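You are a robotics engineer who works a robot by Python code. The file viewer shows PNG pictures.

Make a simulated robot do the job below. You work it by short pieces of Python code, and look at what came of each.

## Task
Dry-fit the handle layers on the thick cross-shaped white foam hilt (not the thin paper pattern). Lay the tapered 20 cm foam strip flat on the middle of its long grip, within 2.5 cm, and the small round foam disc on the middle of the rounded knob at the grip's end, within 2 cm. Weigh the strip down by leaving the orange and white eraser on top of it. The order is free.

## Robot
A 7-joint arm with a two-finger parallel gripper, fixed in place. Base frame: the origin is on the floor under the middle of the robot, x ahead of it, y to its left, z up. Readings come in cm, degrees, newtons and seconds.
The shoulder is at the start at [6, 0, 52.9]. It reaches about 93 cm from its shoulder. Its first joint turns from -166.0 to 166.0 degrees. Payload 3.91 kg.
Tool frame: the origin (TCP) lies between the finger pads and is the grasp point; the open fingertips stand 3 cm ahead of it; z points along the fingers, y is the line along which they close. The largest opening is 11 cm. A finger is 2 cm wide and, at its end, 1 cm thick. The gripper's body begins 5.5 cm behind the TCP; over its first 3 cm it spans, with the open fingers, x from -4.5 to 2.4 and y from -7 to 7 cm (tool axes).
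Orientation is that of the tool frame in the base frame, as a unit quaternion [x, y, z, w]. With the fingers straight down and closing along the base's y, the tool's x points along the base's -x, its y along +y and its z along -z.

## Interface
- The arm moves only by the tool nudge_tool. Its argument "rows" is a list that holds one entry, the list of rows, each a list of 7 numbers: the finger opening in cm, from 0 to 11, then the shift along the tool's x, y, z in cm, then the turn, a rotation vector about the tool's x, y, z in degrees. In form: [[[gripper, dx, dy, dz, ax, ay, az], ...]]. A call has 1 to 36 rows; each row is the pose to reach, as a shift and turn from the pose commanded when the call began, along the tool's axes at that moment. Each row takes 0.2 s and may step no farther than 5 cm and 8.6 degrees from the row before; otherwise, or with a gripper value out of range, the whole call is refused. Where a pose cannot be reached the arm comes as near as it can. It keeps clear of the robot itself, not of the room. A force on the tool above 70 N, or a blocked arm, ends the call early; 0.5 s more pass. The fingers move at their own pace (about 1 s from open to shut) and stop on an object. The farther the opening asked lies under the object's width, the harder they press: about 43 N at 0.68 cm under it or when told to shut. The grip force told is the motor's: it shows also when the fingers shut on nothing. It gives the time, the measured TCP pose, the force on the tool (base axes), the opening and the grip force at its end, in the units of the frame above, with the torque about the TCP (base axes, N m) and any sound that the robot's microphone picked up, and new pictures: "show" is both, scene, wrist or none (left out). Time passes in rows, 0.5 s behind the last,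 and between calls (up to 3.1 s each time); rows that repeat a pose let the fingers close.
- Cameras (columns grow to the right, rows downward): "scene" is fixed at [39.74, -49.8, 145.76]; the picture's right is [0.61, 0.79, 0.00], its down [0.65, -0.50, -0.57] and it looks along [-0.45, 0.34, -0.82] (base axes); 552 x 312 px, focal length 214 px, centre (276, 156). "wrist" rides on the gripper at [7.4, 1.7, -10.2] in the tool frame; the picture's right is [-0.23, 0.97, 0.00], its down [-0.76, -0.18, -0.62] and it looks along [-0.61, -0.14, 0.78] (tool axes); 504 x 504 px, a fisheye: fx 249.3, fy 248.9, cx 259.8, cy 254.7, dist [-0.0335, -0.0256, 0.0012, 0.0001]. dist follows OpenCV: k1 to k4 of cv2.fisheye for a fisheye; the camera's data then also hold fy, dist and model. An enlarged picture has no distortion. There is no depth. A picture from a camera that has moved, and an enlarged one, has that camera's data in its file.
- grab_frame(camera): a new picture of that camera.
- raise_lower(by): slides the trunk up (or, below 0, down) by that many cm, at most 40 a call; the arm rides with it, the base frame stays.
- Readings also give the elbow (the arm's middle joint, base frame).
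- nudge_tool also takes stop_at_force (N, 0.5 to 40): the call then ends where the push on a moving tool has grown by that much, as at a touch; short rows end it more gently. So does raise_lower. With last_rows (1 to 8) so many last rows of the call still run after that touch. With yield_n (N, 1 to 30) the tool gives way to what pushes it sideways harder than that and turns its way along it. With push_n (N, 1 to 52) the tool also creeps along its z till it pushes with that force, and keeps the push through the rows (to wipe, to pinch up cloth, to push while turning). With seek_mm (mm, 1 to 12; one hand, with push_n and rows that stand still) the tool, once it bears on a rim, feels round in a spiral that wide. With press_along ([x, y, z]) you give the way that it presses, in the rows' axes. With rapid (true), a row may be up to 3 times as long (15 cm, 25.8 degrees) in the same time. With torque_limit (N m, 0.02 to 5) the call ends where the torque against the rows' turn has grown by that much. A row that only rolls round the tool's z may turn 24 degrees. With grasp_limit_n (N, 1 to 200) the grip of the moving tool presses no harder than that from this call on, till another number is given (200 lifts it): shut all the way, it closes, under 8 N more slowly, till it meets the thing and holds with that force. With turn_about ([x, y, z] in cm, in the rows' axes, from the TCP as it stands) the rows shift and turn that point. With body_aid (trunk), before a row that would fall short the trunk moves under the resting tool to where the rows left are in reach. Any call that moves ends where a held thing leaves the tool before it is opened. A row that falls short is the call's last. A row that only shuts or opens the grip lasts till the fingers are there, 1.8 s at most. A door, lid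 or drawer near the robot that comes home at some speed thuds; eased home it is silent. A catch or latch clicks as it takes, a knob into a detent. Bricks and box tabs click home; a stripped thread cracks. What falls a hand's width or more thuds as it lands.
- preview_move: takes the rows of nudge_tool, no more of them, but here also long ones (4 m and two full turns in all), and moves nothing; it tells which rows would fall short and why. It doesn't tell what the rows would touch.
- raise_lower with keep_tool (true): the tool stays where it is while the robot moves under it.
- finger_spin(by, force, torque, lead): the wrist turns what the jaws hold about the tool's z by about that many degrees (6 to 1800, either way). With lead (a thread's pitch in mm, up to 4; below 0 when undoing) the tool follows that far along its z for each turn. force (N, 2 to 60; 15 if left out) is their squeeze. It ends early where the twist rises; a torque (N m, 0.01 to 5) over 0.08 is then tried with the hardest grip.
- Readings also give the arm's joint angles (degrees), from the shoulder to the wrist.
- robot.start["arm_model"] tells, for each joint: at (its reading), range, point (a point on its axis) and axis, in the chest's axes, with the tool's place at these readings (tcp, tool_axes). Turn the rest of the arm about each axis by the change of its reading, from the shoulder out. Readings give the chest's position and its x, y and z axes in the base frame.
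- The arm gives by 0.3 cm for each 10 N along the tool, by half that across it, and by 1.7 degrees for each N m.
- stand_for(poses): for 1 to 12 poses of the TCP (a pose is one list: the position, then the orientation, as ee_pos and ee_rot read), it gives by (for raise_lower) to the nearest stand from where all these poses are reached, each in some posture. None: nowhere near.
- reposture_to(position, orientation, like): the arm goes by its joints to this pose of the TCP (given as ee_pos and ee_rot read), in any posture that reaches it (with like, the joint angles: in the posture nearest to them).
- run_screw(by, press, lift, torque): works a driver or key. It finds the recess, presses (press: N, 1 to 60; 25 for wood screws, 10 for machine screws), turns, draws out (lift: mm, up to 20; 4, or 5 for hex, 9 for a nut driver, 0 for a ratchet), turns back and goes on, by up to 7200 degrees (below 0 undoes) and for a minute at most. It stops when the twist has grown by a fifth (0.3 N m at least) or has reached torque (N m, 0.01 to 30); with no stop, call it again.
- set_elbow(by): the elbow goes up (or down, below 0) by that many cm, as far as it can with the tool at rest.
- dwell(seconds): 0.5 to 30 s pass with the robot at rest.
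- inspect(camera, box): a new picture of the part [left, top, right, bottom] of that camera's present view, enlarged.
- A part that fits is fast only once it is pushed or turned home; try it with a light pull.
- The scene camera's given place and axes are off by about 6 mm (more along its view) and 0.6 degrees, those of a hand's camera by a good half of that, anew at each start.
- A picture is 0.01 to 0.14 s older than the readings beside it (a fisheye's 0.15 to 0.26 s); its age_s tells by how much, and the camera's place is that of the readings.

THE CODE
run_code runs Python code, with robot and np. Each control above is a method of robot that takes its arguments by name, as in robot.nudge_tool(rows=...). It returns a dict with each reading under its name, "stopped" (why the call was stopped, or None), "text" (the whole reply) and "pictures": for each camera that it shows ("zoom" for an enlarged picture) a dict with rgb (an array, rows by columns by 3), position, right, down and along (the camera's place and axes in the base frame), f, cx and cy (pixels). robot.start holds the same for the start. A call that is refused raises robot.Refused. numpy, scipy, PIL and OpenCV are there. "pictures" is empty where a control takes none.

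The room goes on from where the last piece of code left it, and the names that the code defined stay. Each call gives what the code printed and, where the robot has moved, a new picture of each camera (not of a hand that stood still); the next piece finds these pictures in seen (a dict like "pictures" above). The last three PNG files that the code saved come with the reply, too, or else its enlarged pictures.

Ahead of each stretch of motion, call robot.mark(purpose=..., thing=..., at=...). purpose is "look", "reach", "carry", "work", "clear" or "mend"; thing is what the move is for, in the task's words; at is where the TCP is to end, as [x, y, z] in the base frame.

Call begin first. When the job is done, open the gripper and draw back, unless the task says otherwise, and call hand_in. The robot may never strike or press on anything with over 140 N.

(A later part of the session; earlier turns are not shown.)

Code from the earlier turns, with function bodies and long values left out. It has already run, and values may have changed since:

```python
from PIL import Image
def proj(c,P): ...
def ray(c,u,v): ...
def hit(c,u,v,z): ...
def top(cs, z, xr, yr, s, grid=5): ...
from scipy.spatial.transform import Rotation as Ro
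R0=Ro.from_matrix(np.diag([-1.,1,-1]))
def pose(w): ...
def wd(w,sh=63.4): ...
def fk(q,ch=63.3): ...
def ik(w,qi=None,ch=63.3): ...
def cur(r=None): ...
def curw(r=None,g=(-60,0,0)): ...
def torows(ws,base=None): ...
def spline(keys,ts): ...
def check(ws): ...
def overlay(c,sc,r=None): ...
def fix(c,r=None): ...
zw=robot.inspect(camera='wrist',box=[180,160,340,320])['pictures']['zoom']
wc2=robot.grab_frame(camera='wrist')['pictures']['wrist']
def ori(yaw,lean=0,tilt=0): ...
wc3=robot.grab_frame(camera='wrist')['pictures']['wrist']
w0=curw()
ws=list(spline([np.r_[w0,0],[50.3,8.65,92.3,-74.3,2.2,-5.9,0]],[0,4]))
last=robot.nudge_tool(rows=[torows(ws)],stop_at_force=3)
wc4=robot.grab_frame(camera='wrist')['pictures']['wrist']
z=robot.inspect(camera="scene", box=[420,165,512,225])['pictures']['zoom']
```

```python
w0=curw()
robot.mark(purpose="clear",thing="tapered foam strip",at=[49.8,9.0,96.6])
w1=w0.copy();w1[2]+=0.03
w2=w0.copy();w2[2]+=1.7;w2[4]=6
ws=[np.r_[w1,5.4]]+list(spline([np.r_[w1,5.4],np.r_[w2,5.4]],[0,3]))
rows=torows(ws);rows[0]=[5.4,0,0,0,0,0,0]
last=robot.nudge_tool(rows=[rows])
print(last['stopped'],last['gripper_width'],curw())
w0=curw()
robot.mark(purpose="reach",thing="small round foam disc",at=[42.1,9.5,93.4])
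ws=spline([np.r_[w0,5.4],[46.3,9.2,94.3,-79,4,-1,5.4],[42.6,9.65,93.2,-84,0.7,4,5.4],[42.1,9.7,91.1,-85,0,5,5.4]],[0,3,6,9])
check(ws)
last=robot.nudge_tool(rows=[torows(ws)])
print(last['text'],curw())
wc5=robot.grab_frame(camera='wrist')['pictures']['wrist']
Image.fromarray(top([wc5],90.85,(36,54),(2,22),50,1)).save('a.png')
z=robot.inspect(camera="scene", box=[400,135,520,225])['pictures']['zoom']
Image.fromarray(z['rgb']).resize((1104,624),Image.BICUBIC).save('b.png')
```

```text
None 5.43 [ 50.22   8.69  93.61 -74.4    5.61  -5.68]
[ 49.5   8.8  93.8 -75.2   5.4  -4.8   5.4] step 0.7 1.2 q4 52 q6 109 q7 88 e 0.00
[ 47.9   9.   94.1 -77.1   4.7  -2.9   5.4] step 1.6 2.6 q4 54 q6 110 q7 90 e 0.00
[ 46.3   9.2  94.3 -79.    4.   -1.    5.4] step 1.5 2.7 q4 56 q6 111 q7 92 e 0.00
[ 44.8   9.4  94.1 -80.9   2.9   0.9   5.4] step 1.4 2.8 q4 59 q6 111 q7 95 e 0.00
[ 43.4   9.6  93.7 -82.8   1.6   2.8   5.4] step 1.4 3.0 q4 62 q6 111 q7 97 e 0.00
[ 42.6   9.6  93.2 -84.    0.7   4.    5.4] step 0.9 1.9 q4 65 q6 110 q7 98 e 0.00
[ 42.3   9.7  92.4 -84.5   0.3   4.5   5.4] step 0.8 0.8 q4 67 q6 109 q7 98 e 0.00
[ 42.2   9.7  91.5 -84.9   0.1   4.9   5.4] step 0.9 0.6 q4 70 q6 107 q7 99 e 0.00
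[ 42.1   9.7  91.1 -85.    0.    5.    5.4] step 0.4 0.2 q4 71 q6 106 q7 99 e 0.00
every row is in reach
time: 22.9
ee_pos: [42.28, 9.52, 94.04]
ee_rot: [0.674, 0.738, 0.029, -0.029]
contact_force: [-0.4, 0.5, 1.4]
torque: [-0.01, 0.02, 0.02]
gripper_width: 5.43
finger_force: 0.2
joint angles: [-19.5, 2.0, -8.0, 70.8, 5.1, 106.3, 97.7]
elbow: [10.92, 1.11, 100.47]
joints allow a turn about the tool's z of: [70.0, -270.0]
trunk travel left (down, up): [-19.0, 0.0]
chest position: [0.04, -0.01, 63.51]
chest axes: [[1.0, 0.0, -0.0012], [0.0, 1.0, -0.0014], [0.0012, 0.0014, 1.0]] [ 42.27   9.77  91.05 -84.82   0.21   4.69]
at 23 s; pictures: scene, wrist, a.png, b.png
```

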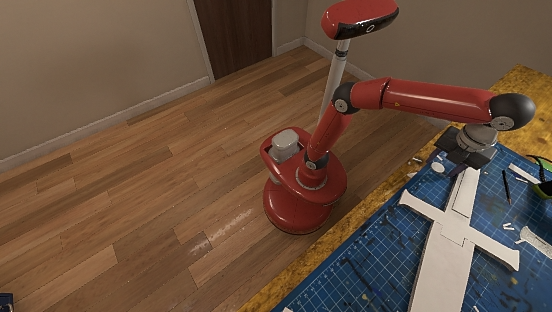

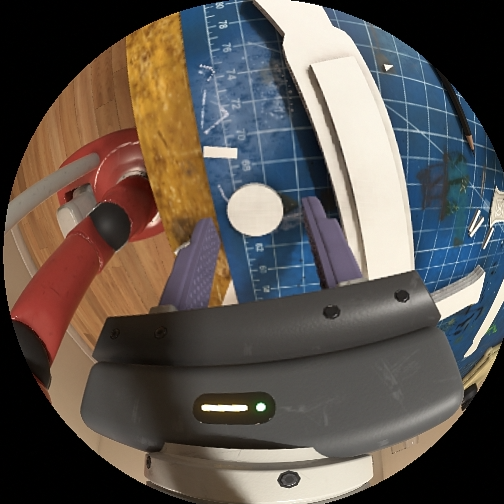

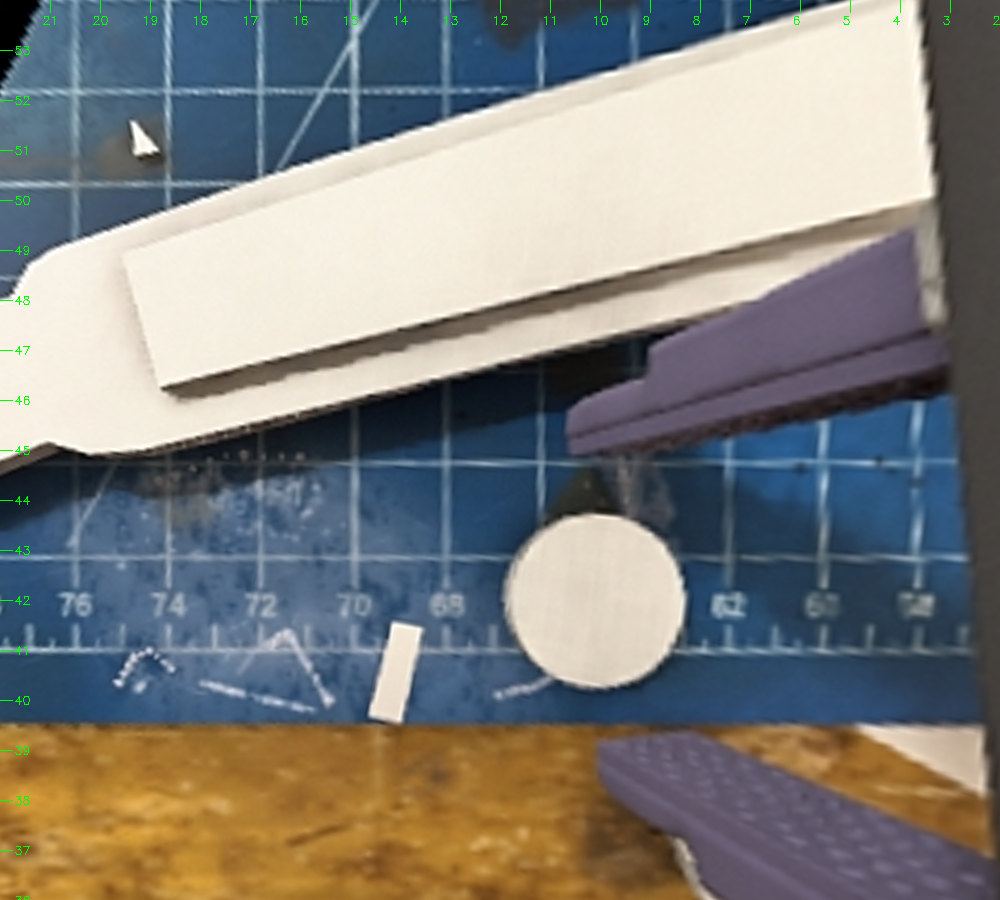

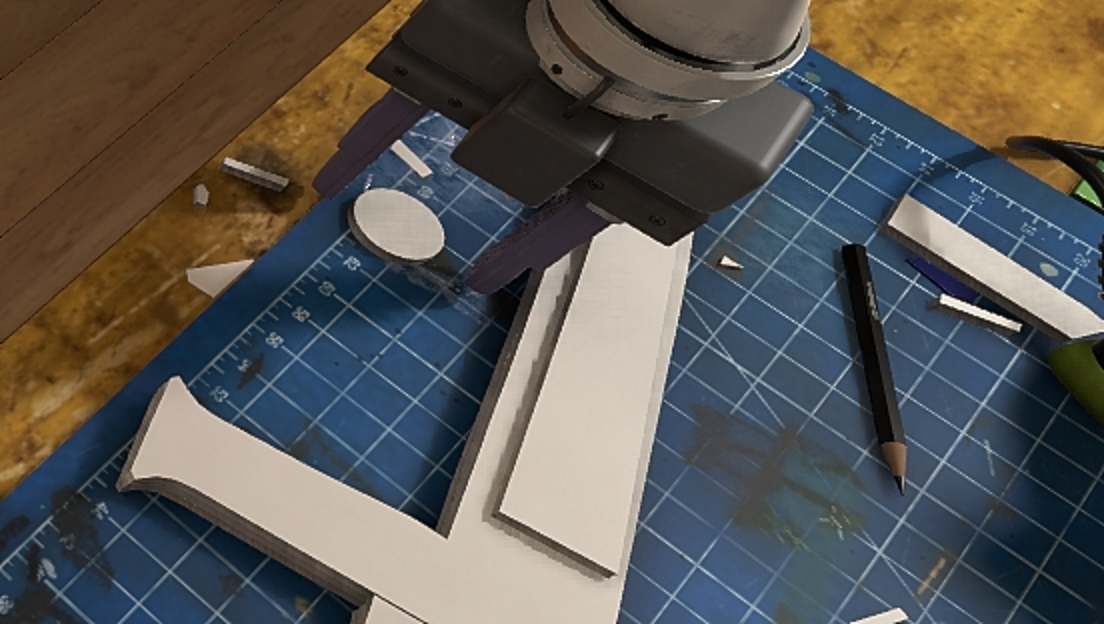

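```python
ws=[np.array([42.13,9.97,90.95,-85,0,5,4.5]),np.array([42.03,10.15,90.82,-85,0,5,4.5])]
for zz in np.arange(90.7,89.9,-0.12): ws.append(np.array([42.03,10.15,zz,-85,0,5,4.5]))
robot.mark(purpose="reach",thing="small round foam disc",at=[42.0,9.9,93.4])
last=robot.nudge_tool(rows=[torows(ws)],stop_at_force=3.5)
print(last['text'],curw())
zw=robot.inspect(camera='wrist',box=[180,150,340,310])['pictures']['zoom']
Image.fromarray(overlay(zw,2.0)).save('a.png')
z=robot.inspect(camera="scene", box=[400,145,480,190])['pictures']['zoom']
Image.fromarray(z['rgb']).resize((1104,624),Image.BICUBIC).save('b.png')
```

```text
time: 25.2
ee_pos: [42.11, 9.81, 93.42]
ee_rot: [0.676, 0.735, 0.029, -0.034]
contact_force: [-1.3, -0.4, 0.2]
torque: [-0.04, 0.05, 0.0]
gripper_width: 4.54
finger_force: 0.0
joint angles: [-19.6, 1.4, -7.8, 72.7, 5.6, 105.3, 98.4]
elbow: [10.44, 1.36, 100.77]
joints allow a turn about the tool's z of: [70.0, -270.0]
trunk travel left (down, up): [-19.0, 0.0]
chest position: [0.03, -0.01, 63.51]
chest axes: [[1.0, 0.0, -0.0011], [0.0, 1.0, -0.0014], [0.0011, 0.0014, 1.0]]
stopped in row 9: the force on the tool changed by as much as was asked; the commanded pose now lies on the row's line, as far along as the tool got [ 42.08  10.08  90.43 -85.2   -0.19   5.12]
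at 25 s; pictures: scene, wrist, a.png, b.png
```

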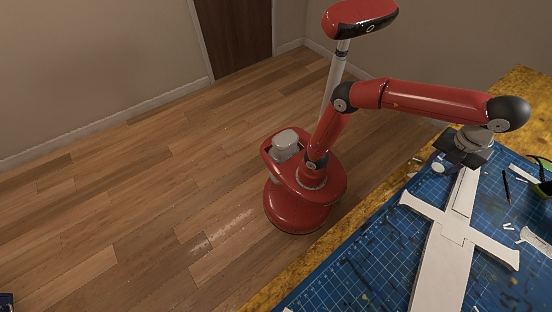

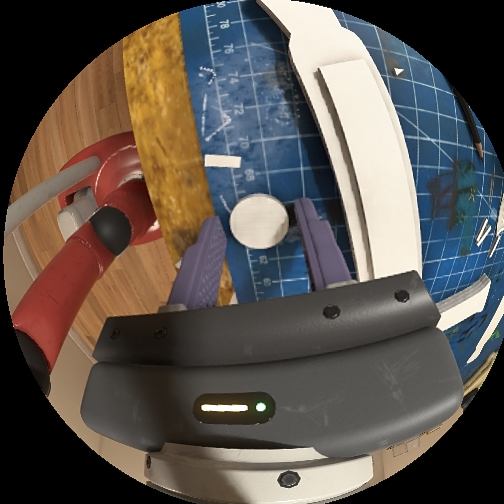

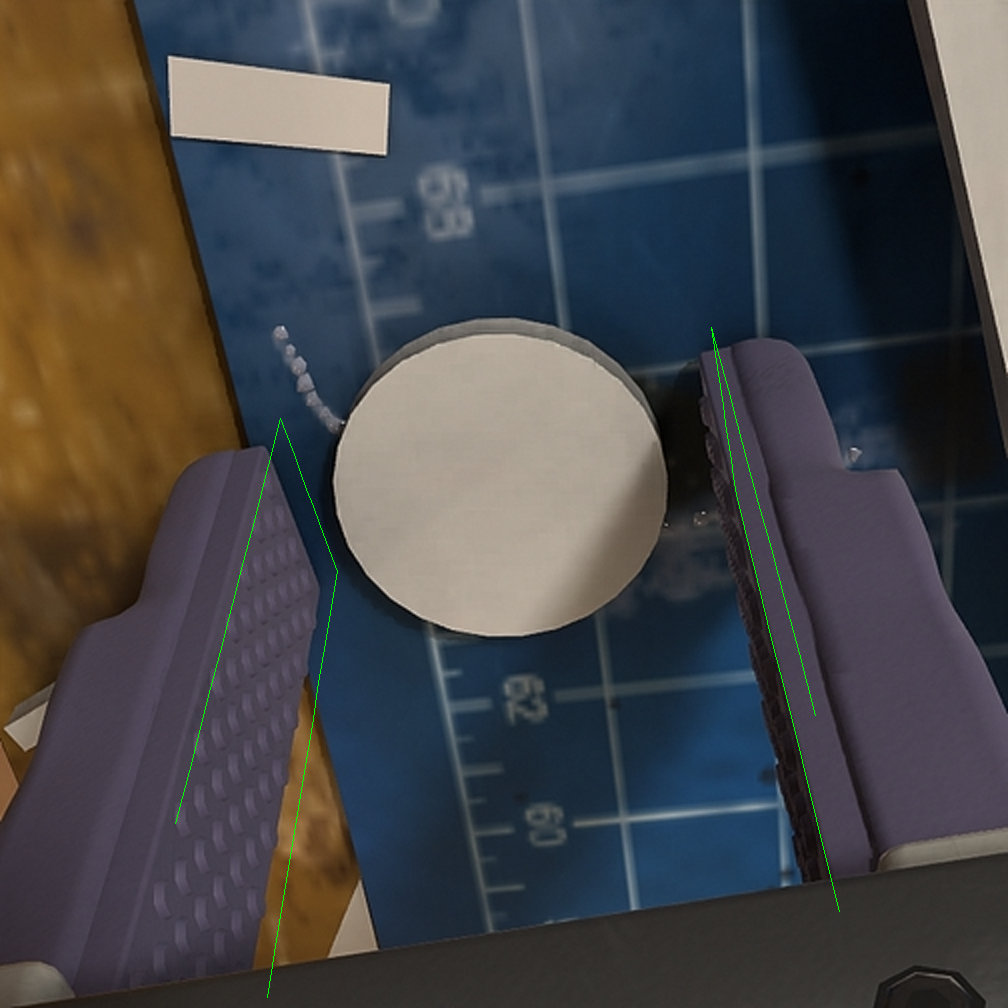

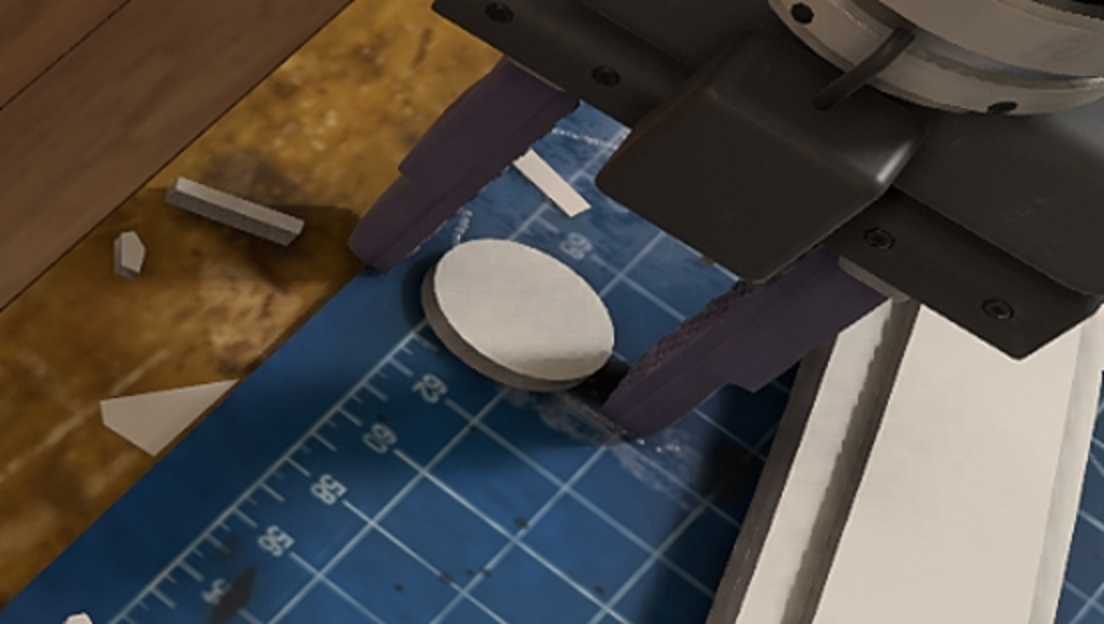

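```python
last=robot.nudge_tool(rows=[[[0,0,0,0,0,0,0]]],grasp_limit_n=15)
print(last['gripper_width'],last['finger_force'],curw())
assert 3.1<last['gripper_width']<3.8
w0=curw()
ws=spline([np.r_[w0,0],[42.2,10.8,92.8,-85,1.5,5.5,0],[44.2,18,94.1,-85,5,7,0],[46.0,23.9,93.1,-85,4.5,6.5,0]],[0,3,7,11])
check(ws)
robot.mark(purpose="carry",thing="small round foam disc",at=[45.9,23.6,95.0])
last=robot.nudge_tool(rows=[torows(ws)])
print(last['text'],curw())
wc6=robot.grab_frame(camera='wrist')['pictures']['wrist']
zw=robot.inspect(camera='wrist',box=[170,130,350,310])['pictures']['zoom']
Image.fromarray(top([wc6,zw],91.85,(38,54),(16,44),45,1)).save('a.png')
z=robot.inspect(camera="scene", box=[440,130,510,175])['pictures']['zoom']
Image.fromarray(z['rgb']).resize((1104,624),Image.BICUBIC).save('b.png')
```

```text
3.51 11.8 [ 42.03  10.08  90.44 -85.04  -0.18   5.28]
[ 42.   10.2  90.9 -85.    0.1   5.3   0. ] step 0.5 0.3 q4 71 q6 106 q7 99 e 0.00
[ 42.1  10.4  92.  -85.    0.8   5.4   0. ] step 1.1 0.7 q4 69 q6 107 q7 100 e 0.00
[ 42.2  10.8  92.8 -85.    1.5   5.5   0. ] step 0.9 0.7 q4 67 q6 108 q7 100 e 0.00
[ 42.5  11.8  93.3 -85.    2.4   5.8   0. ] step 1.2 1.0 q4 65 q6 108 q7 102 e 0.00
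[ 43.   13.8  93.7 -85.    3.6   6.3   0. ] step 2.0 1.3 q4 63 q6 107 q7 104 e 0.00
[ 43.6  16.   94.  -85.    4.6   6.8   0. ] step 2.3 1.1 q4 60 q6 107 q7 107 e 0.00
[ 44.2  18.   94.1 -85.    5.    7.    0. ] step 2.0 0.5 q4 58 q6 107 q7 109 e 0.00
[ 44.7  19.8  93.9 -85.    4.9   6.9   0. ] step 1.9 0.1 q4 55 q6 107 q7 111 e 0.00
[ 45.3  21.8  93.6 -85.    4.8   6.8   0. ] step 2.1 0.2 q4 52 q6 108 q7 113 e 0.00
[ 45.8  23.3  93.3 -85.    4.6   6.6   0. ] step 1.6 0.2 q4 50 q6 108 q7 115 e 0.00
[ 46.   23.9  93.1 -85.    4.5   6.5   0. ] step 0.7 0.1 q4 49 q6 108 q7 115 e 0.00
every row is in reach
time: 28.9
ee_pos: [45.74, 23.49, 96.21]
ee_rot: [0.673, 0.736, 0.069, -0.013]
contact_force: [0.4, 0.8, 0.0]
torque: [0.01, 0.01, -0.02]
gripper_width: 3.49
finger_force: 12.8
joint angles: [-29.4, 15.1, -1.0, 50.2, 4.6, 107.4, 114.9]
elbow: [17.88, 6.51, 98.61]
joints allow a turn about the tool's z of: [60.0, -300.0]
trunk travel left (down, up): [-19.0, 0.0]
chest position: [0.01, 0.21, 63.53]
chest axes: [[1.0, 0.0, -0.0016], [0.0, 1.0, -0.0022], [0.0016, 0.0022, 1.0]] [ 45.96  23.85  93.24 -85.15   4.82   6.46]
at 29 s; pictures: scene, wrist, a.png, b.png
```

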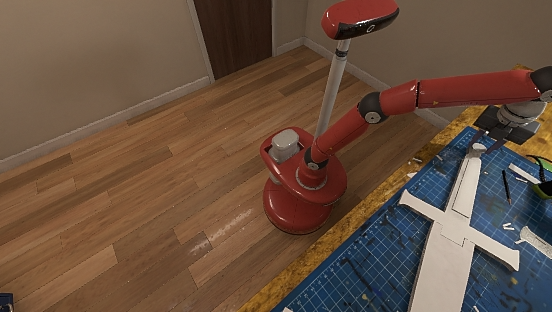

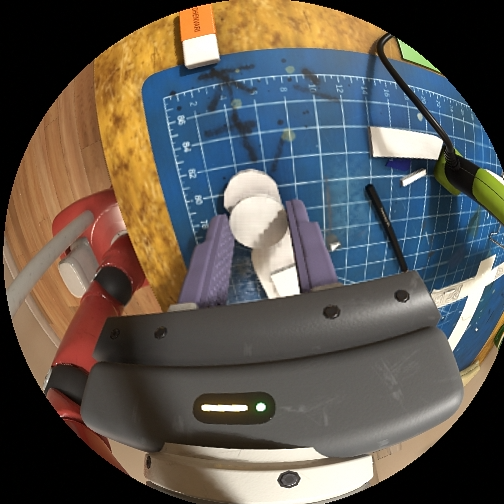

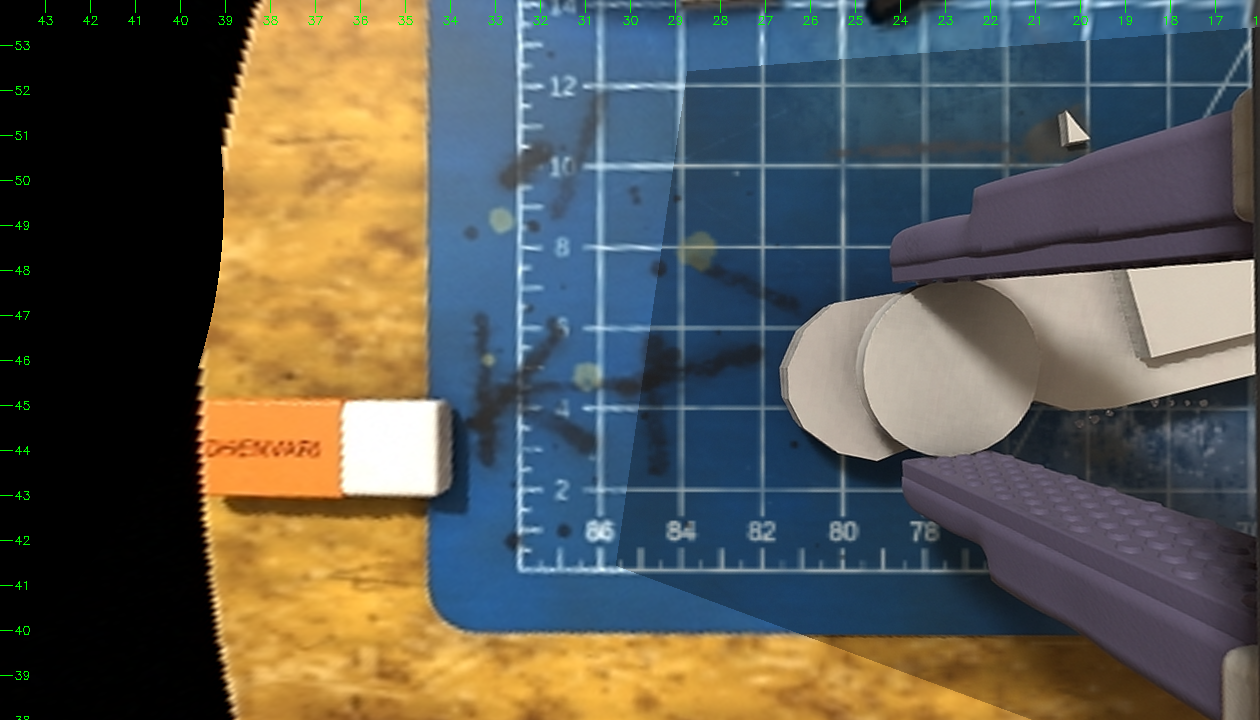

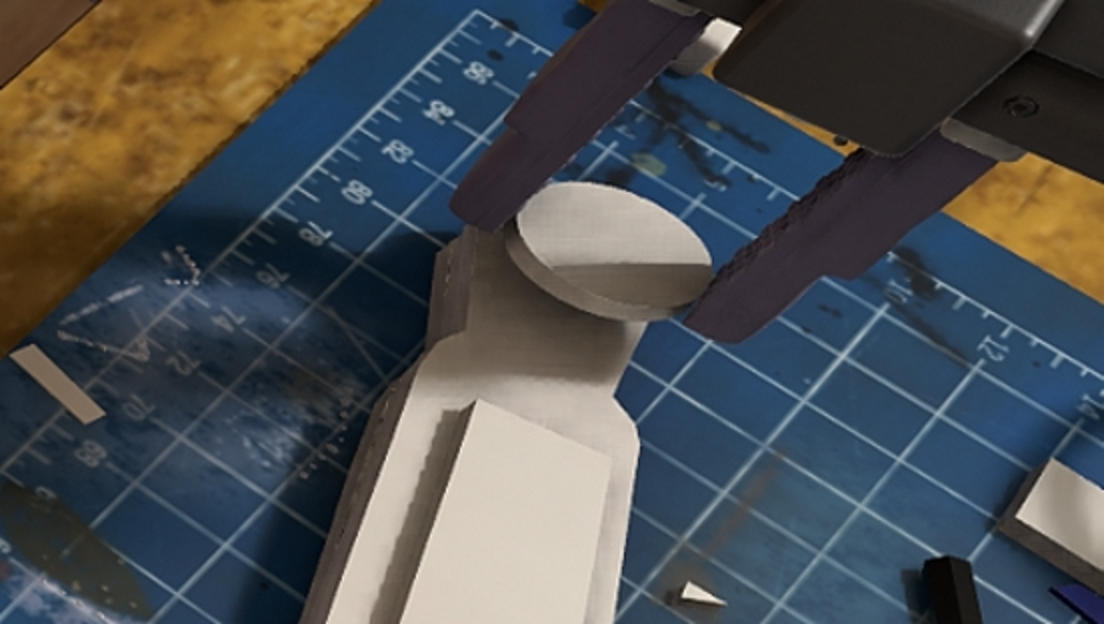

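```python
Image.fromarray(top([wc6],91.2,(39,49),(30,44),70,1)).save('c.png')
w0=curw()
ws=list(spline([np.r_[w0,0],[45.95,24.3,92.35,-85,1.8,5.5,0]],[0,3]))
for zz in np.arange(92.23,91.4,-0.12): ws.append(np.array([45.95,24.3,zz,-85,1.8,5.5,0]))
check(ws)
robot.mark(purpose="carry",thing="small round foam disc",at=[45.9,24.0,95.0])
last=robot.nudge_tool(rows=[torows(ws)],stop_at_force=3)
print(last['text'],curw())
zw=robot.inspect(camera='wrist',box=[170,130,350,310])['pictures']['zoom']
Image.fromarray(top([zw],91.85,(40,52),(16,32),60,1)).save('a.png')
z=robot.inspect(camera="scene", box=[440,130,510,175])['pictures']['zoom']
Image.fromarray(z['rgb']).resize((1104,624),Image.BICUBIC).save('b.png')
```

```text
[ 46.   24.   93.  -85.1   4.    6.2   0. ] step 0.3 0.8 q4 49 q6 109 q7 116 e 0.00
[ 46.   24.2  92.6 -85.    2.6   5.7   0. ] step 0.5 1.5 q4 48 q6 110 q7 116 e 0.00
[ 46.   24.3  92.4 -85.    1.8   5.5   0. ] step 0.3 0.8 q4 47 q6 111 q7 116 e 0.00
[ 46.   24.3  92.2 -85.    1.8   5.5   0. ] step 0.1 0.0 q4 48 q6 110 q7 116 e 0.00
[ 46.   24.3  92.1 -85.    1.8   5.5   0. ] step 0.1 0.0 q4 48 q6 110 q7 116 e 0.00
[ 46.   24.3  92.  -85.    1.8   5.5   0. ] step 0.1 0.0 q4 49 q6 110 q7 116 e 0.00
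[ 46.   24.3  91.9 -85.    1.8   5.5   0. ] step 0.1 0.0 q4 49 q6 109 q7 116 e 0.00
[ 46.   24.3  91.7 -85.    1.8   5.5   0. ] step 0.1 0.0 q4 50 q6 109 q7 116 e 0.00
[ 46.   24.3  91.6 -85.    1.8   5.5   0. ] step 0.1 0.0 q4 50 q6 109 q7 116 e 0.00
[ 46.   24.3  91.5 -85.    1.8   5.5   0. ] step 0.1 0.0 q4 50 q6 108 q7 116 e 0.00
every row is in reach
time: 30.8
ee_pos: [45.82, 24.13, 94.86]
ee_rot: [0.676, 0.735, 0.042, -0.027]
contact_force: [-0.2, -0.3, -0.1]
torque: [0.01, -0.05, 0.0]
gripper_width: 3.49
finger_force: 12.7
joint angles: [-29.5, 17.3, -0.9, 49.0, 5.2, 109.8, 115.6]
elbow: [19.01, 7.24, 98.03]
joints allow a turn about the tool's z of: [60.0, -300.0]
trunk travel left (down, up): [-19.0, 0.0]
chest position: [0.02, 0.21, 63.53]
chest axes: [[1.0, 0.0, -0.0017], [0.0, 1.0, -0.0023], [0.0017, 0.0023, 1.0]]
stopped in row 7: the force on the tool changed by as much as was asked; the commanded pose now lies on the row's line, as far along as the tool got [ 45.87  24.42  91.87 -85.28   1.45   5.54]
at 31 s; pictures: scene, wrist, c.png, a.png, b.png
```

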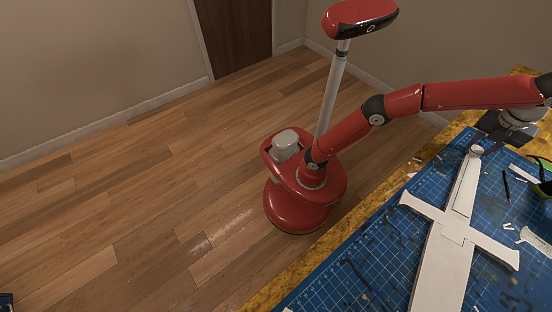

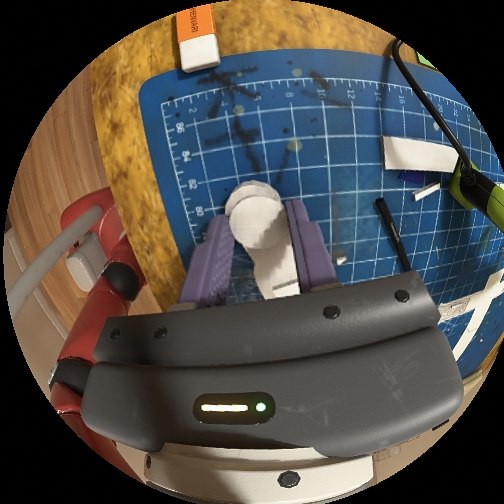

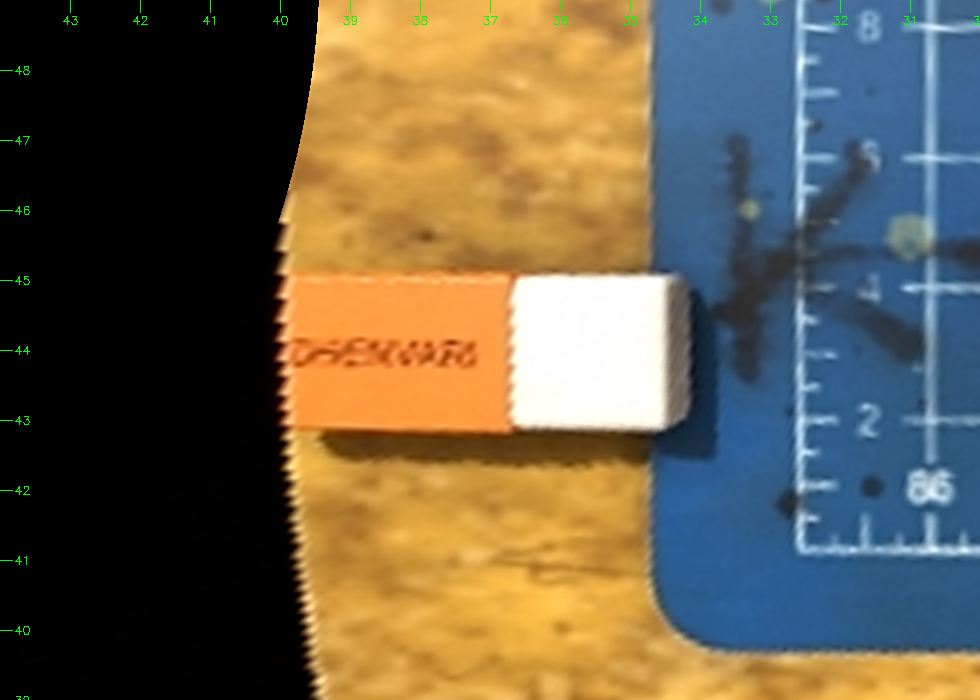

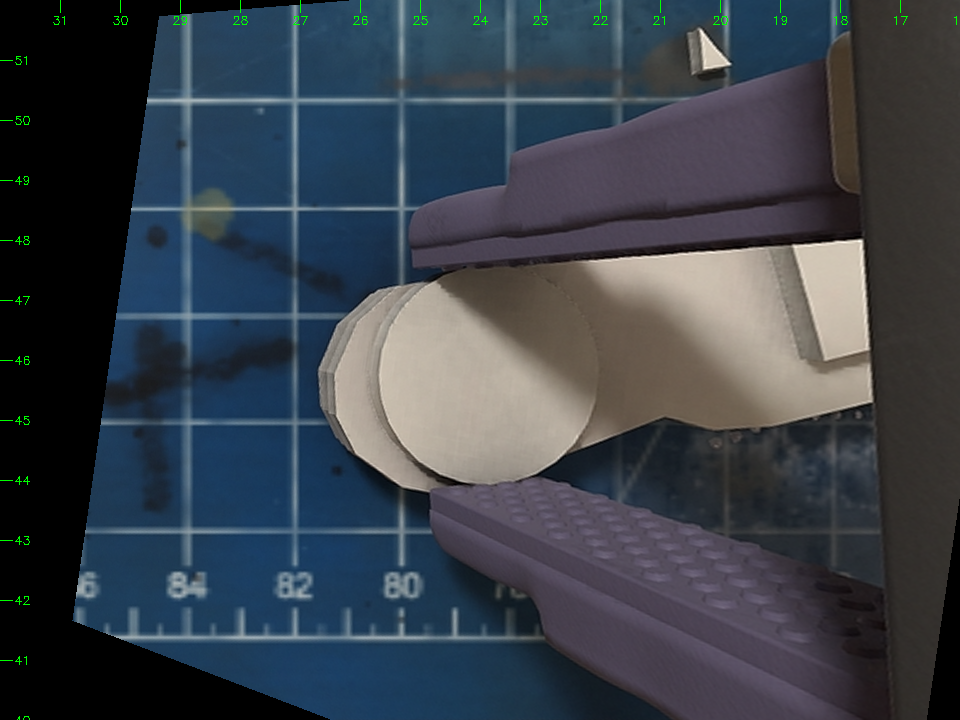

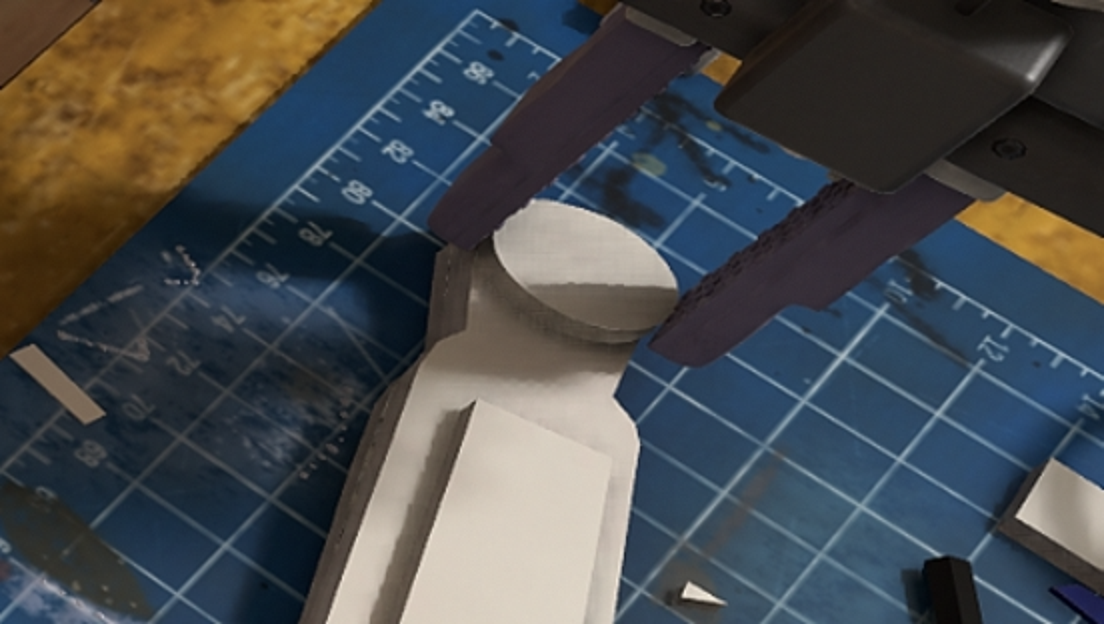

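```python
w0=curw()
robot.mark(purpose="clear",thing="small round foam disc",at=[45.7,24.1,96.5])
w2=w0.copy();w2[2]+=1.6;w2[4]=4.5;w2[5]=7
ws=[np.r_[w0,5]]+list(spline([np.r_[w0,5],np.r_[w2,5]],[0,3]))
rows=torows(ws);rows[0]=[5,0,0,0,0,0,0]
last=robot.nudge_tool(rows=[rows])
print(last['stopped'],last['gripper_width'],curw())
w0=curw()
robot.mark(purpose="reach",thing="orange and white eraser",at=[43.9,36.5,93.4])
ws=spline([np.r_[w0,5],[44.5,33.5,93.6,-89,4.5,13,5],[44.0,37.35,91.9,-90,2.5,15,5]],[0,5,9])
check(ws)
last=robot.nudge_tool(rows=[torows(ws)])
print(last['text'],curw())
wc7=robot.grab_frame(camera='wrist')['pictures']['wrist']
zw=robot.inspect(camera='wrist',box=[170,130,350,310])['pictures']['zoom']
Image.fromarray(top([wc7,zw],91.25,(38,50),(29,45),60,1)).save('a.png')
z=robot.inspect(camera="scene", box=[445,112,535,165])['pictures']['zoom']
Image.fromarray(z['rgb']).resize((1104,624),Image.BICUBIC).save('b.png')
```

```text
None 5.0 [ 45.87  24.3   93.47 -84.84   4.78   6.85]
[ 45.8  25.1  93.5 -85.2   4.8   7.4   5. ] step 0.7 0.6 q4 47 q6 108 q7 117 e 0.00
[ 45.5  26.9  93.5 -86.1   4.7   8.7   5. ] step 1.8 1.5 q4 46 q6 108 q7 120 e 0.00
[ 45.1  29.4  93.6 -87.3   4.7  10.3   5. ] step 2.4 1.9 q4 44 q6 107 q7 123 e 0.00
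[ 44.8  31.7  93.6 -88.3   4.6  11.9   5. ] step 2.3 1.8 q4 42 q6 107 q7 127 e 0.00
[ 44.5  33.5  93.6 -89.    4.5  13.    5. ] step 1.7 1.2 q4 39 q6 107 q7 129 e 0.00
[ 44.3  34.8  93.3 -89.4   4.1  13.7   5. ] step 1.3 0.9 q4 38 q6 106 q7 131 e 0.00
[ 44.2  36.   92.8 -89.7   3.4  14.4   5. ] step 1.4 1.0 q4 38 q6 106 q7 132 e 0.00
[ 44.   37.   92.2 -89.9   2.8  14.8   5. ] step 1.1 0.8 q4 39 q6 105 q7 133 e 0.00
[ 44.   37.4  91.9 -90.    2.5  15.    5. ] step 0.4 0.4 q4 39 q6 104 q7 134 e 0.00
every row is in reach
time: 34.4
ee_pos: [43.86, 36.74, 94.84]
ee_rot: [0.7, 0.702, 0.106, -0.076]
contact_force: [0.8, -0.3, 0.0]
torque: [0.01, -0.04, 0.0]
gripper_width: 5.0
finger_force: 0.1
joint angles: [-39.3, 24.6, 2.0, 38.7, 9.0, 104.7, 134.1]
elbow: [20.81, 12.06, 95.92]
joints allow a turn about the tool's z of: [40.0, -320.0]
trunk travel left (down, up): [-19.0, 0.0]
chest position: [0.02, 0.26, 63.53]
chest axes: [[1.0, 0.0, -0.0017], [0.0, 1.0, -0.0029], [0.0017, 0.0029, 1.0]] [ 43.99  37.51  91.94 -90.15   2.43  14.8 ]
at 34 s; pictures: scene, wrist, a.png, b.png
```

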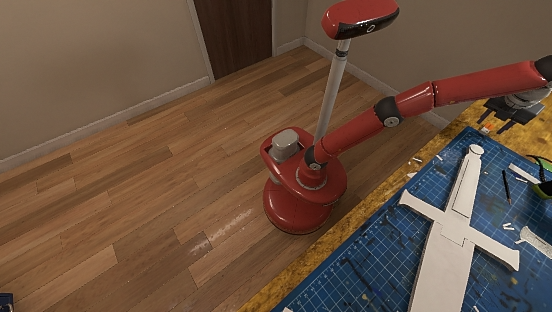

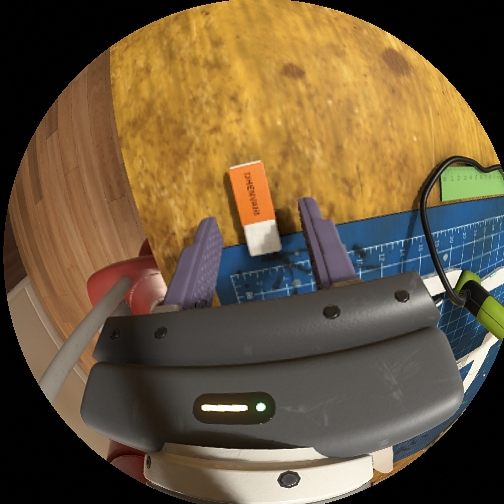

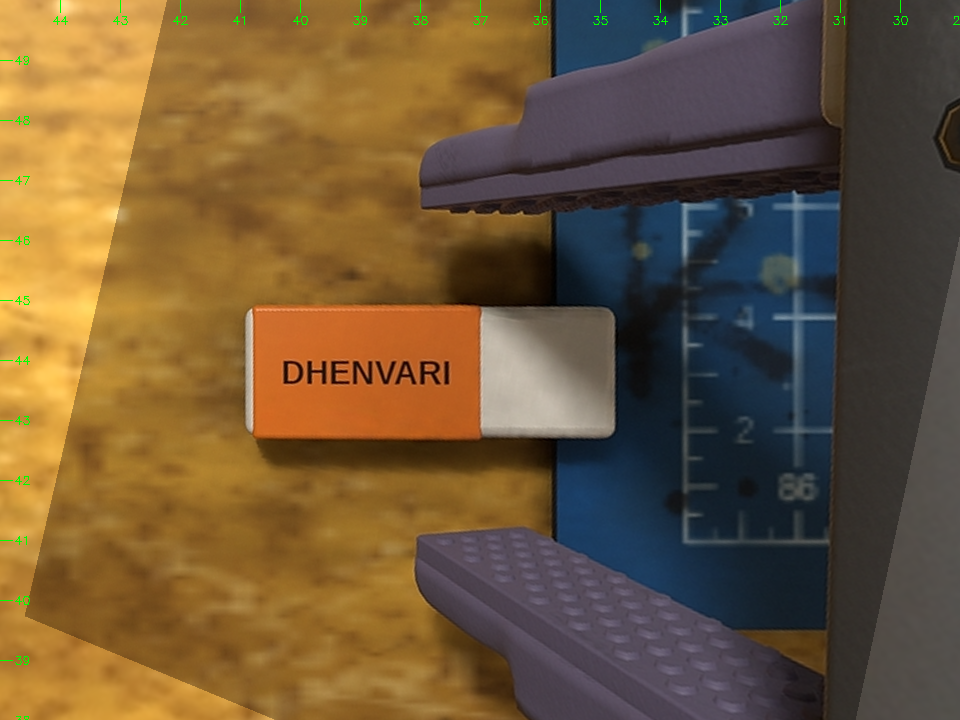

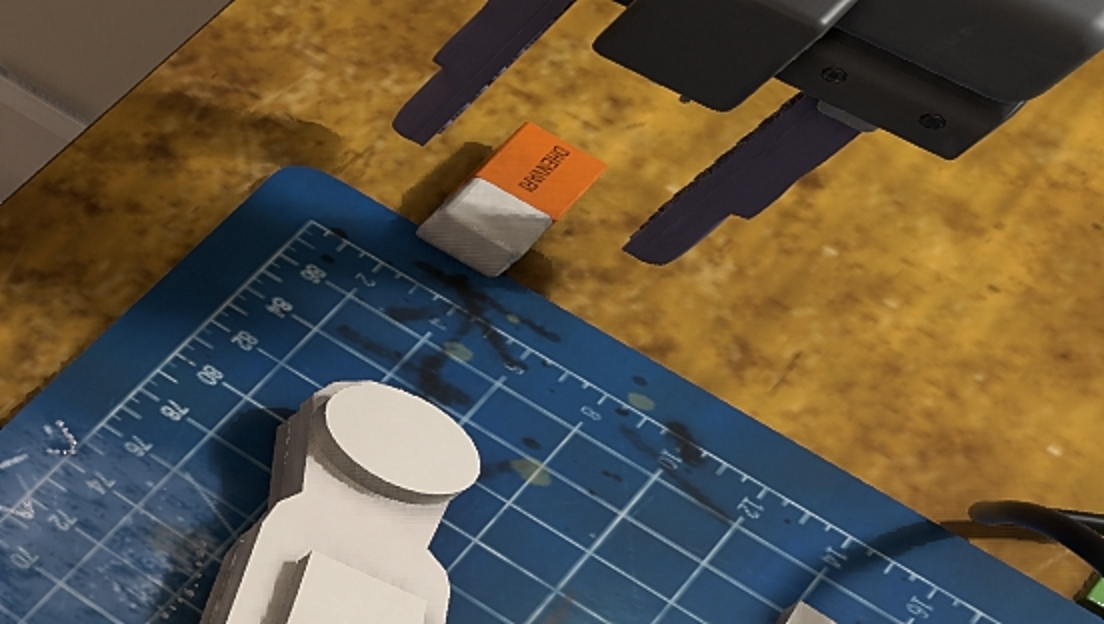

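```python
w0=curw()
ws=list(spline([np.r_[w0,4],[43.9,38.1,90.55,-90,2,13,4]],[0,4]))
check(ws)
robot.mark(purpose="reach",thing="orange and white eraser",at=[43.8,37.4,93.5])
last=robot.nudge_tool(rows=[torows(ws)],stop_at_force=5)
print(last['stopped'],last['contact_force'],curw())
last=robot.nudge_tool(rows=[[[0,0,0,0,0,0,0]]],grasp_limit_n=15)
print(last['text'],curw())
zw=robot.inspect(camera='wrist',box=[170,130,350,310])['pictures']['zoom']
Image.fromarray(top([zw],91.25,(38,50),(29,45),60,1)).save('a.png')
z=robot.inspect(camera="scene", box=[445,112,535,165])['pictures']['zoom']
Image.fromarray(z['rgb']).resize((1104,624),Image.BICUBIC).save('b.png')
def hilt_tiles():
    return [robot.inspect(camera="scene", box=[420,y,512,y+52])['pictures']['zoom'] for y in (125,170,215)]
Image.fromarray(top(hilt_tiles(),91.85,(40,62),(-10,30),32,2)).save('c.png')
```

```text
[ 44.   37.6  91.7 -90.1   2.4  14.5   4. ] step 0.2 0.3 q4 38 q6 105 q7 134 e 0.00
[ 43.9  37.8  91.2 -90.1   2.2  13.9   4. ] step 0.5 0.6 q4 39 q6 105 q7 134 e 0.00
[ 43.9  38.   90.8 -90.    2.1  13.3   4. ] step 0.5 0.6 q4 39 q6 104 q7 134 e 0.00
[ 43.9  38.1  90.6 -90.    2.   13.    4. ] step 0.2 0.3 q4 39 q6 104 q7 134 e 0.00
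every row is in reach
None [-0.1, -0.1, -0.2] [ 43.86  38.09  90.48 -89.74   1.99  13.32]
time: 37.4
ee_pos: [43.77, 37.28, 93.48]
ee_rot: [0.7, 0.705, 0.093, -0.071]
contact_force: [0.6, 0.7, 2.3]
mean force: [-0.14, 0.07, 0.34]
torque: [-0.06, 0.03, 0.02]
gripper_width: 2.12
finger_force: 12.1
joint angles: [-40.0, 24.9, 1.9, 40.7, 8.3, 103.8, 134.0]
elbow: [20.7, 12.31, 95.95]
joints allow a turn about the tool's z of: [40.0, -320.0]
trunk travel left (down, up): [-19.0, 0.0]
chest position: [0.01, 0.25, 63.54]
chest axes: [[1.0, 0.0, -0.0016], [0.0, 1.0, -0.0028], [0.0016, 0.0028, 1.0]] [ 43.86  37.97  90.56 -89.8    1.82  13.31]
at 37 s; pictures: scene, wrist, a.png, b.png, c.png
```

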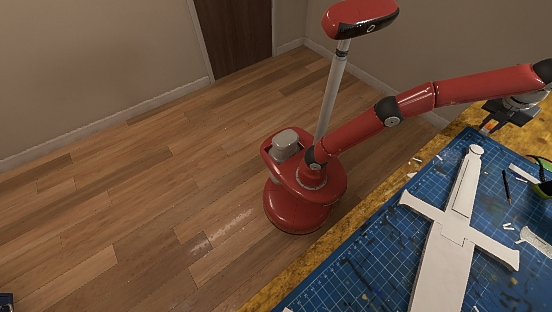

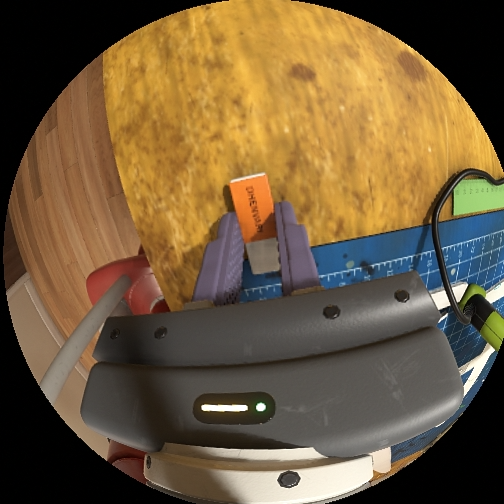

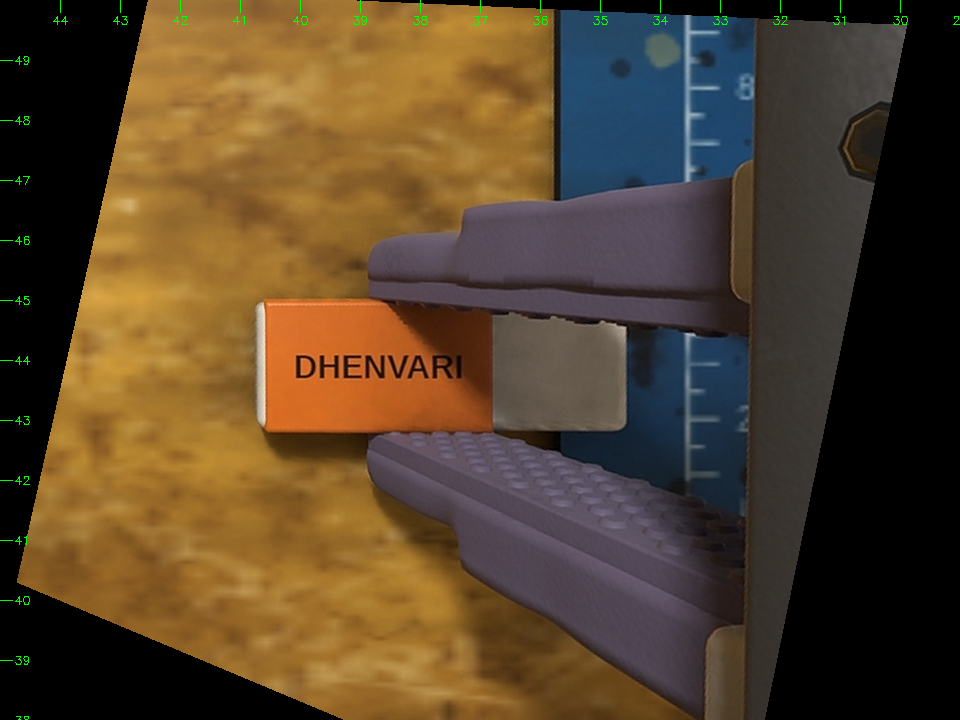

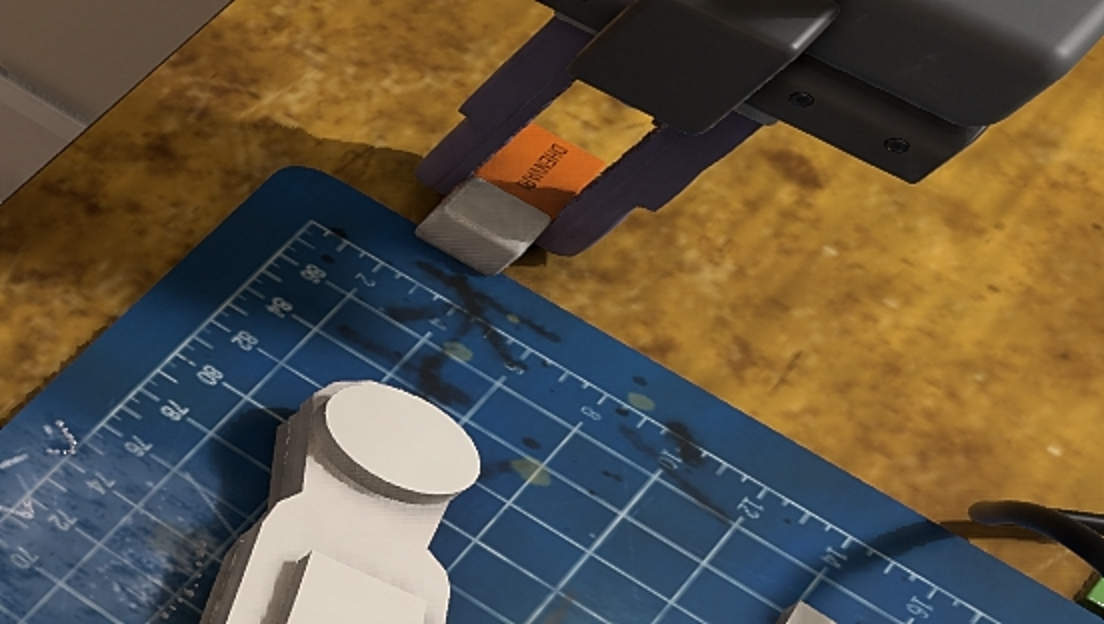

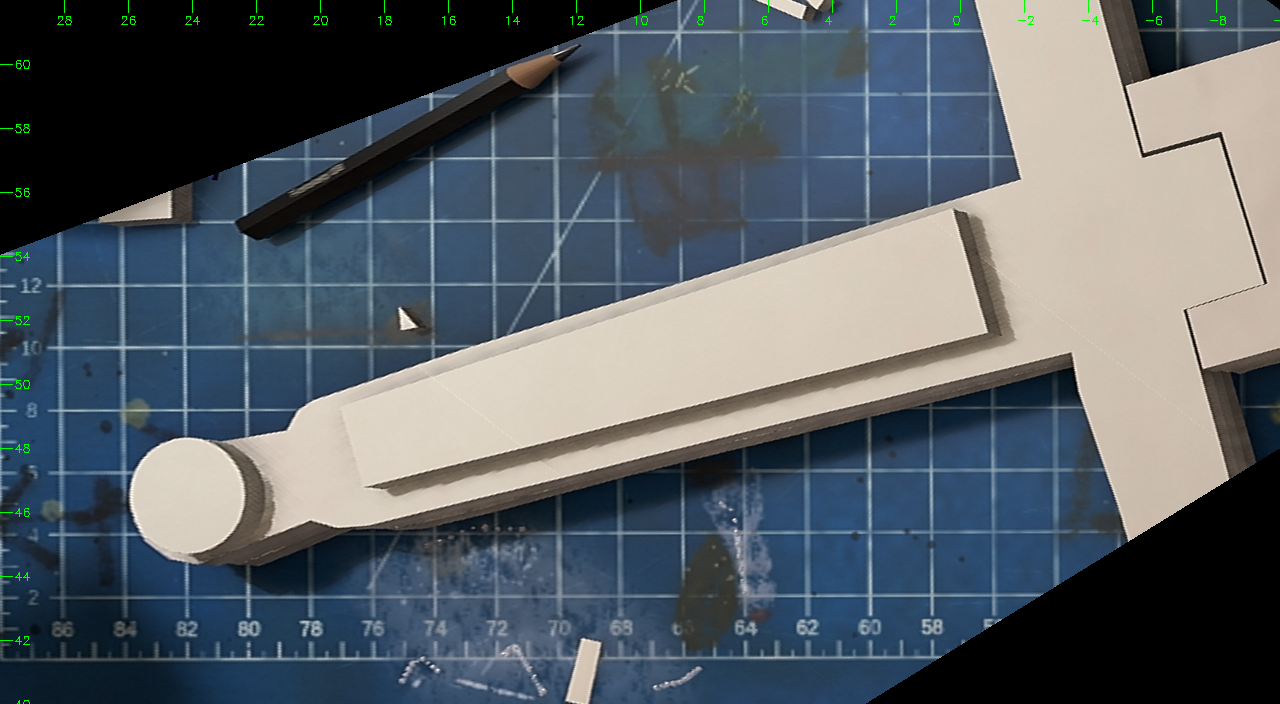

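```python
w0=curw()
ws=spline([np.r_[w0,0],[44.1,36.3,93.6,-89,6,16,0],[46.3,26,95.2,-83,9.5,16,0],[49.4,12.8,95,-76,10,16,0],[50.25,9.1,93.7,-74.4,7,16,0]],[0,4,8,12,16])
check(ws)
robot.mark(purpose="carry",thing="orange and white eraser",at=[50.2,8.3,95.6])
last=robot.nudge_tool(rows=[torows(ws)])
print(last['text'],curw())
wc8=robot.grab_frame(camera='wrist')['pictures']['wrist']
zw=robot.inspect(camera='wrist',box=[160,110,360,310])['pictures']['zoom']
Image.fromarray(top([wc8,zw],92.35,(42,58),(0,24),50,1)).save('a.png')
Image.fromarray(top([zw],curw()[2]+0.72,(42,58),(0,24),50,1)).save('b.png')
z=robot.inspect(camera="scene", box=[430,165,510,210])['pictures']['zoom']
Image.fromarray(z['rgb']).resize((1104,624),Image.BICUBIC).save('c.png')
```

```text
[ 43.9  37.8  90.9 -89.7   2.3  13.7   0. ] step 0.4 0.6 q4 40 q6 104 q7 134 e 0.00
[ 43.9  37.5  91.8 -89.6   3.4  14.7   0. ] step 1.0 1.5 q4 40 q6 103 q7 133 e 0.00
[ 44.   37.   92.8 -89.3   4.8  15.6   0. ] step 1.1 1.7 q4 40 q6 103 q7 132 e 0.00
[ 44.1  36.3  93.6 -89.    6.   16.    0. ] step 1.0 1.3 q4 40 q6 103 q7 131 e 0.00
[ 44.4  34.8  94.1 -88.2   7.   16.    0. ] step 1.6 1.3 q4 42 q6 102 q7 129 e 0.00
[ 44.9  32.2  94.7 -86.6   8.1  16.    0. ] step 2.7 1.9 q4 45 q6 101 q7 124 e 0.00
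[ 45.6  29.1  95.  -84.8   9.   16.    0. ] step 3.2 2.1 q4 48 q6 101 q7 118 e 0.00
[ 46.3  26.   95.2 -83.    9.5  16.    0. ] step 3.2 1.8 q4 51 q6 101 q7 113 e 0.00
[ 47.1  22.6  95.2 -81.1   9.7  16.    0. ] step 3.5 1.9 q4 52 q6 102 q7 106 e 0.00
[ 48.   18.7  95.1 -79.    9.9  16.    0. ] step 4.0 2.1 q4 53 q6 103 q7 99 e 0.00
[ 48.8  15.1  95.1 -77.2  10.   16.    0. ] step 3.7 1.9 q4 53 q6 105 q7 93 e 0.00
[ 49.4  12.8  95.  -76.   10.   16.    0. ] step 2.4 1.2 q4 53 q6 106 q7 89 e 0.00
[ 49.7  11.4  94.7 -75.4   9.5  16.    0. ] step 1.5 0.8 q4 53 q6 107 q7 86 e 0.00
[ 50.   10.2  94.3 -74.9   8.5  16.    0. ] step 1.3 1.2 q4 52 q6 108 q7 85 e 0.00
[ 50.2   9.4  93.9 -74.5   7.5  16.    0. ] step 0.9 1.1 q4 52 q6 109 q7 84 e 0.00
[ 50.2   9.1  93.7 -74.4   7.   16.    0. ] step 0.4 0.5 q4 52 q6 109 q7 83 e 0.00
every row is in reach
time: 40.9
ee_pos: [49.96, 8.1, 96.66]
ee_rot: [0.592, 0.792, 0.132, -0.071]
contact_force: [0.8, -0.1, -0.5]
torque: [0.03, -0.02, 0.03]
gripper_width: 2.11
finger_force: 12.5
joint angles: [-6.8, 14.4, -6.2, 51.8, 19.9, 109.7, 81.9]
elbow: [18.93, 0.89, 98.69]
joints allow a turn about the tool's z of: [90.0, -260.0]
trunk travel left (down, up): [-19.0, 0.0]
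chest position: [0.22, 0.1, 63.39]
chest axes: [[1.0, 0.0, -0.002], [0.0, 1.0, -0.0012], [0.002, 0.0012, 1.0]] [ 50.09   8.98  93.79 -74.55   7.18  15.71]
at 41 s; pictures: scene, wrist, a.png, b.png, c.png
```

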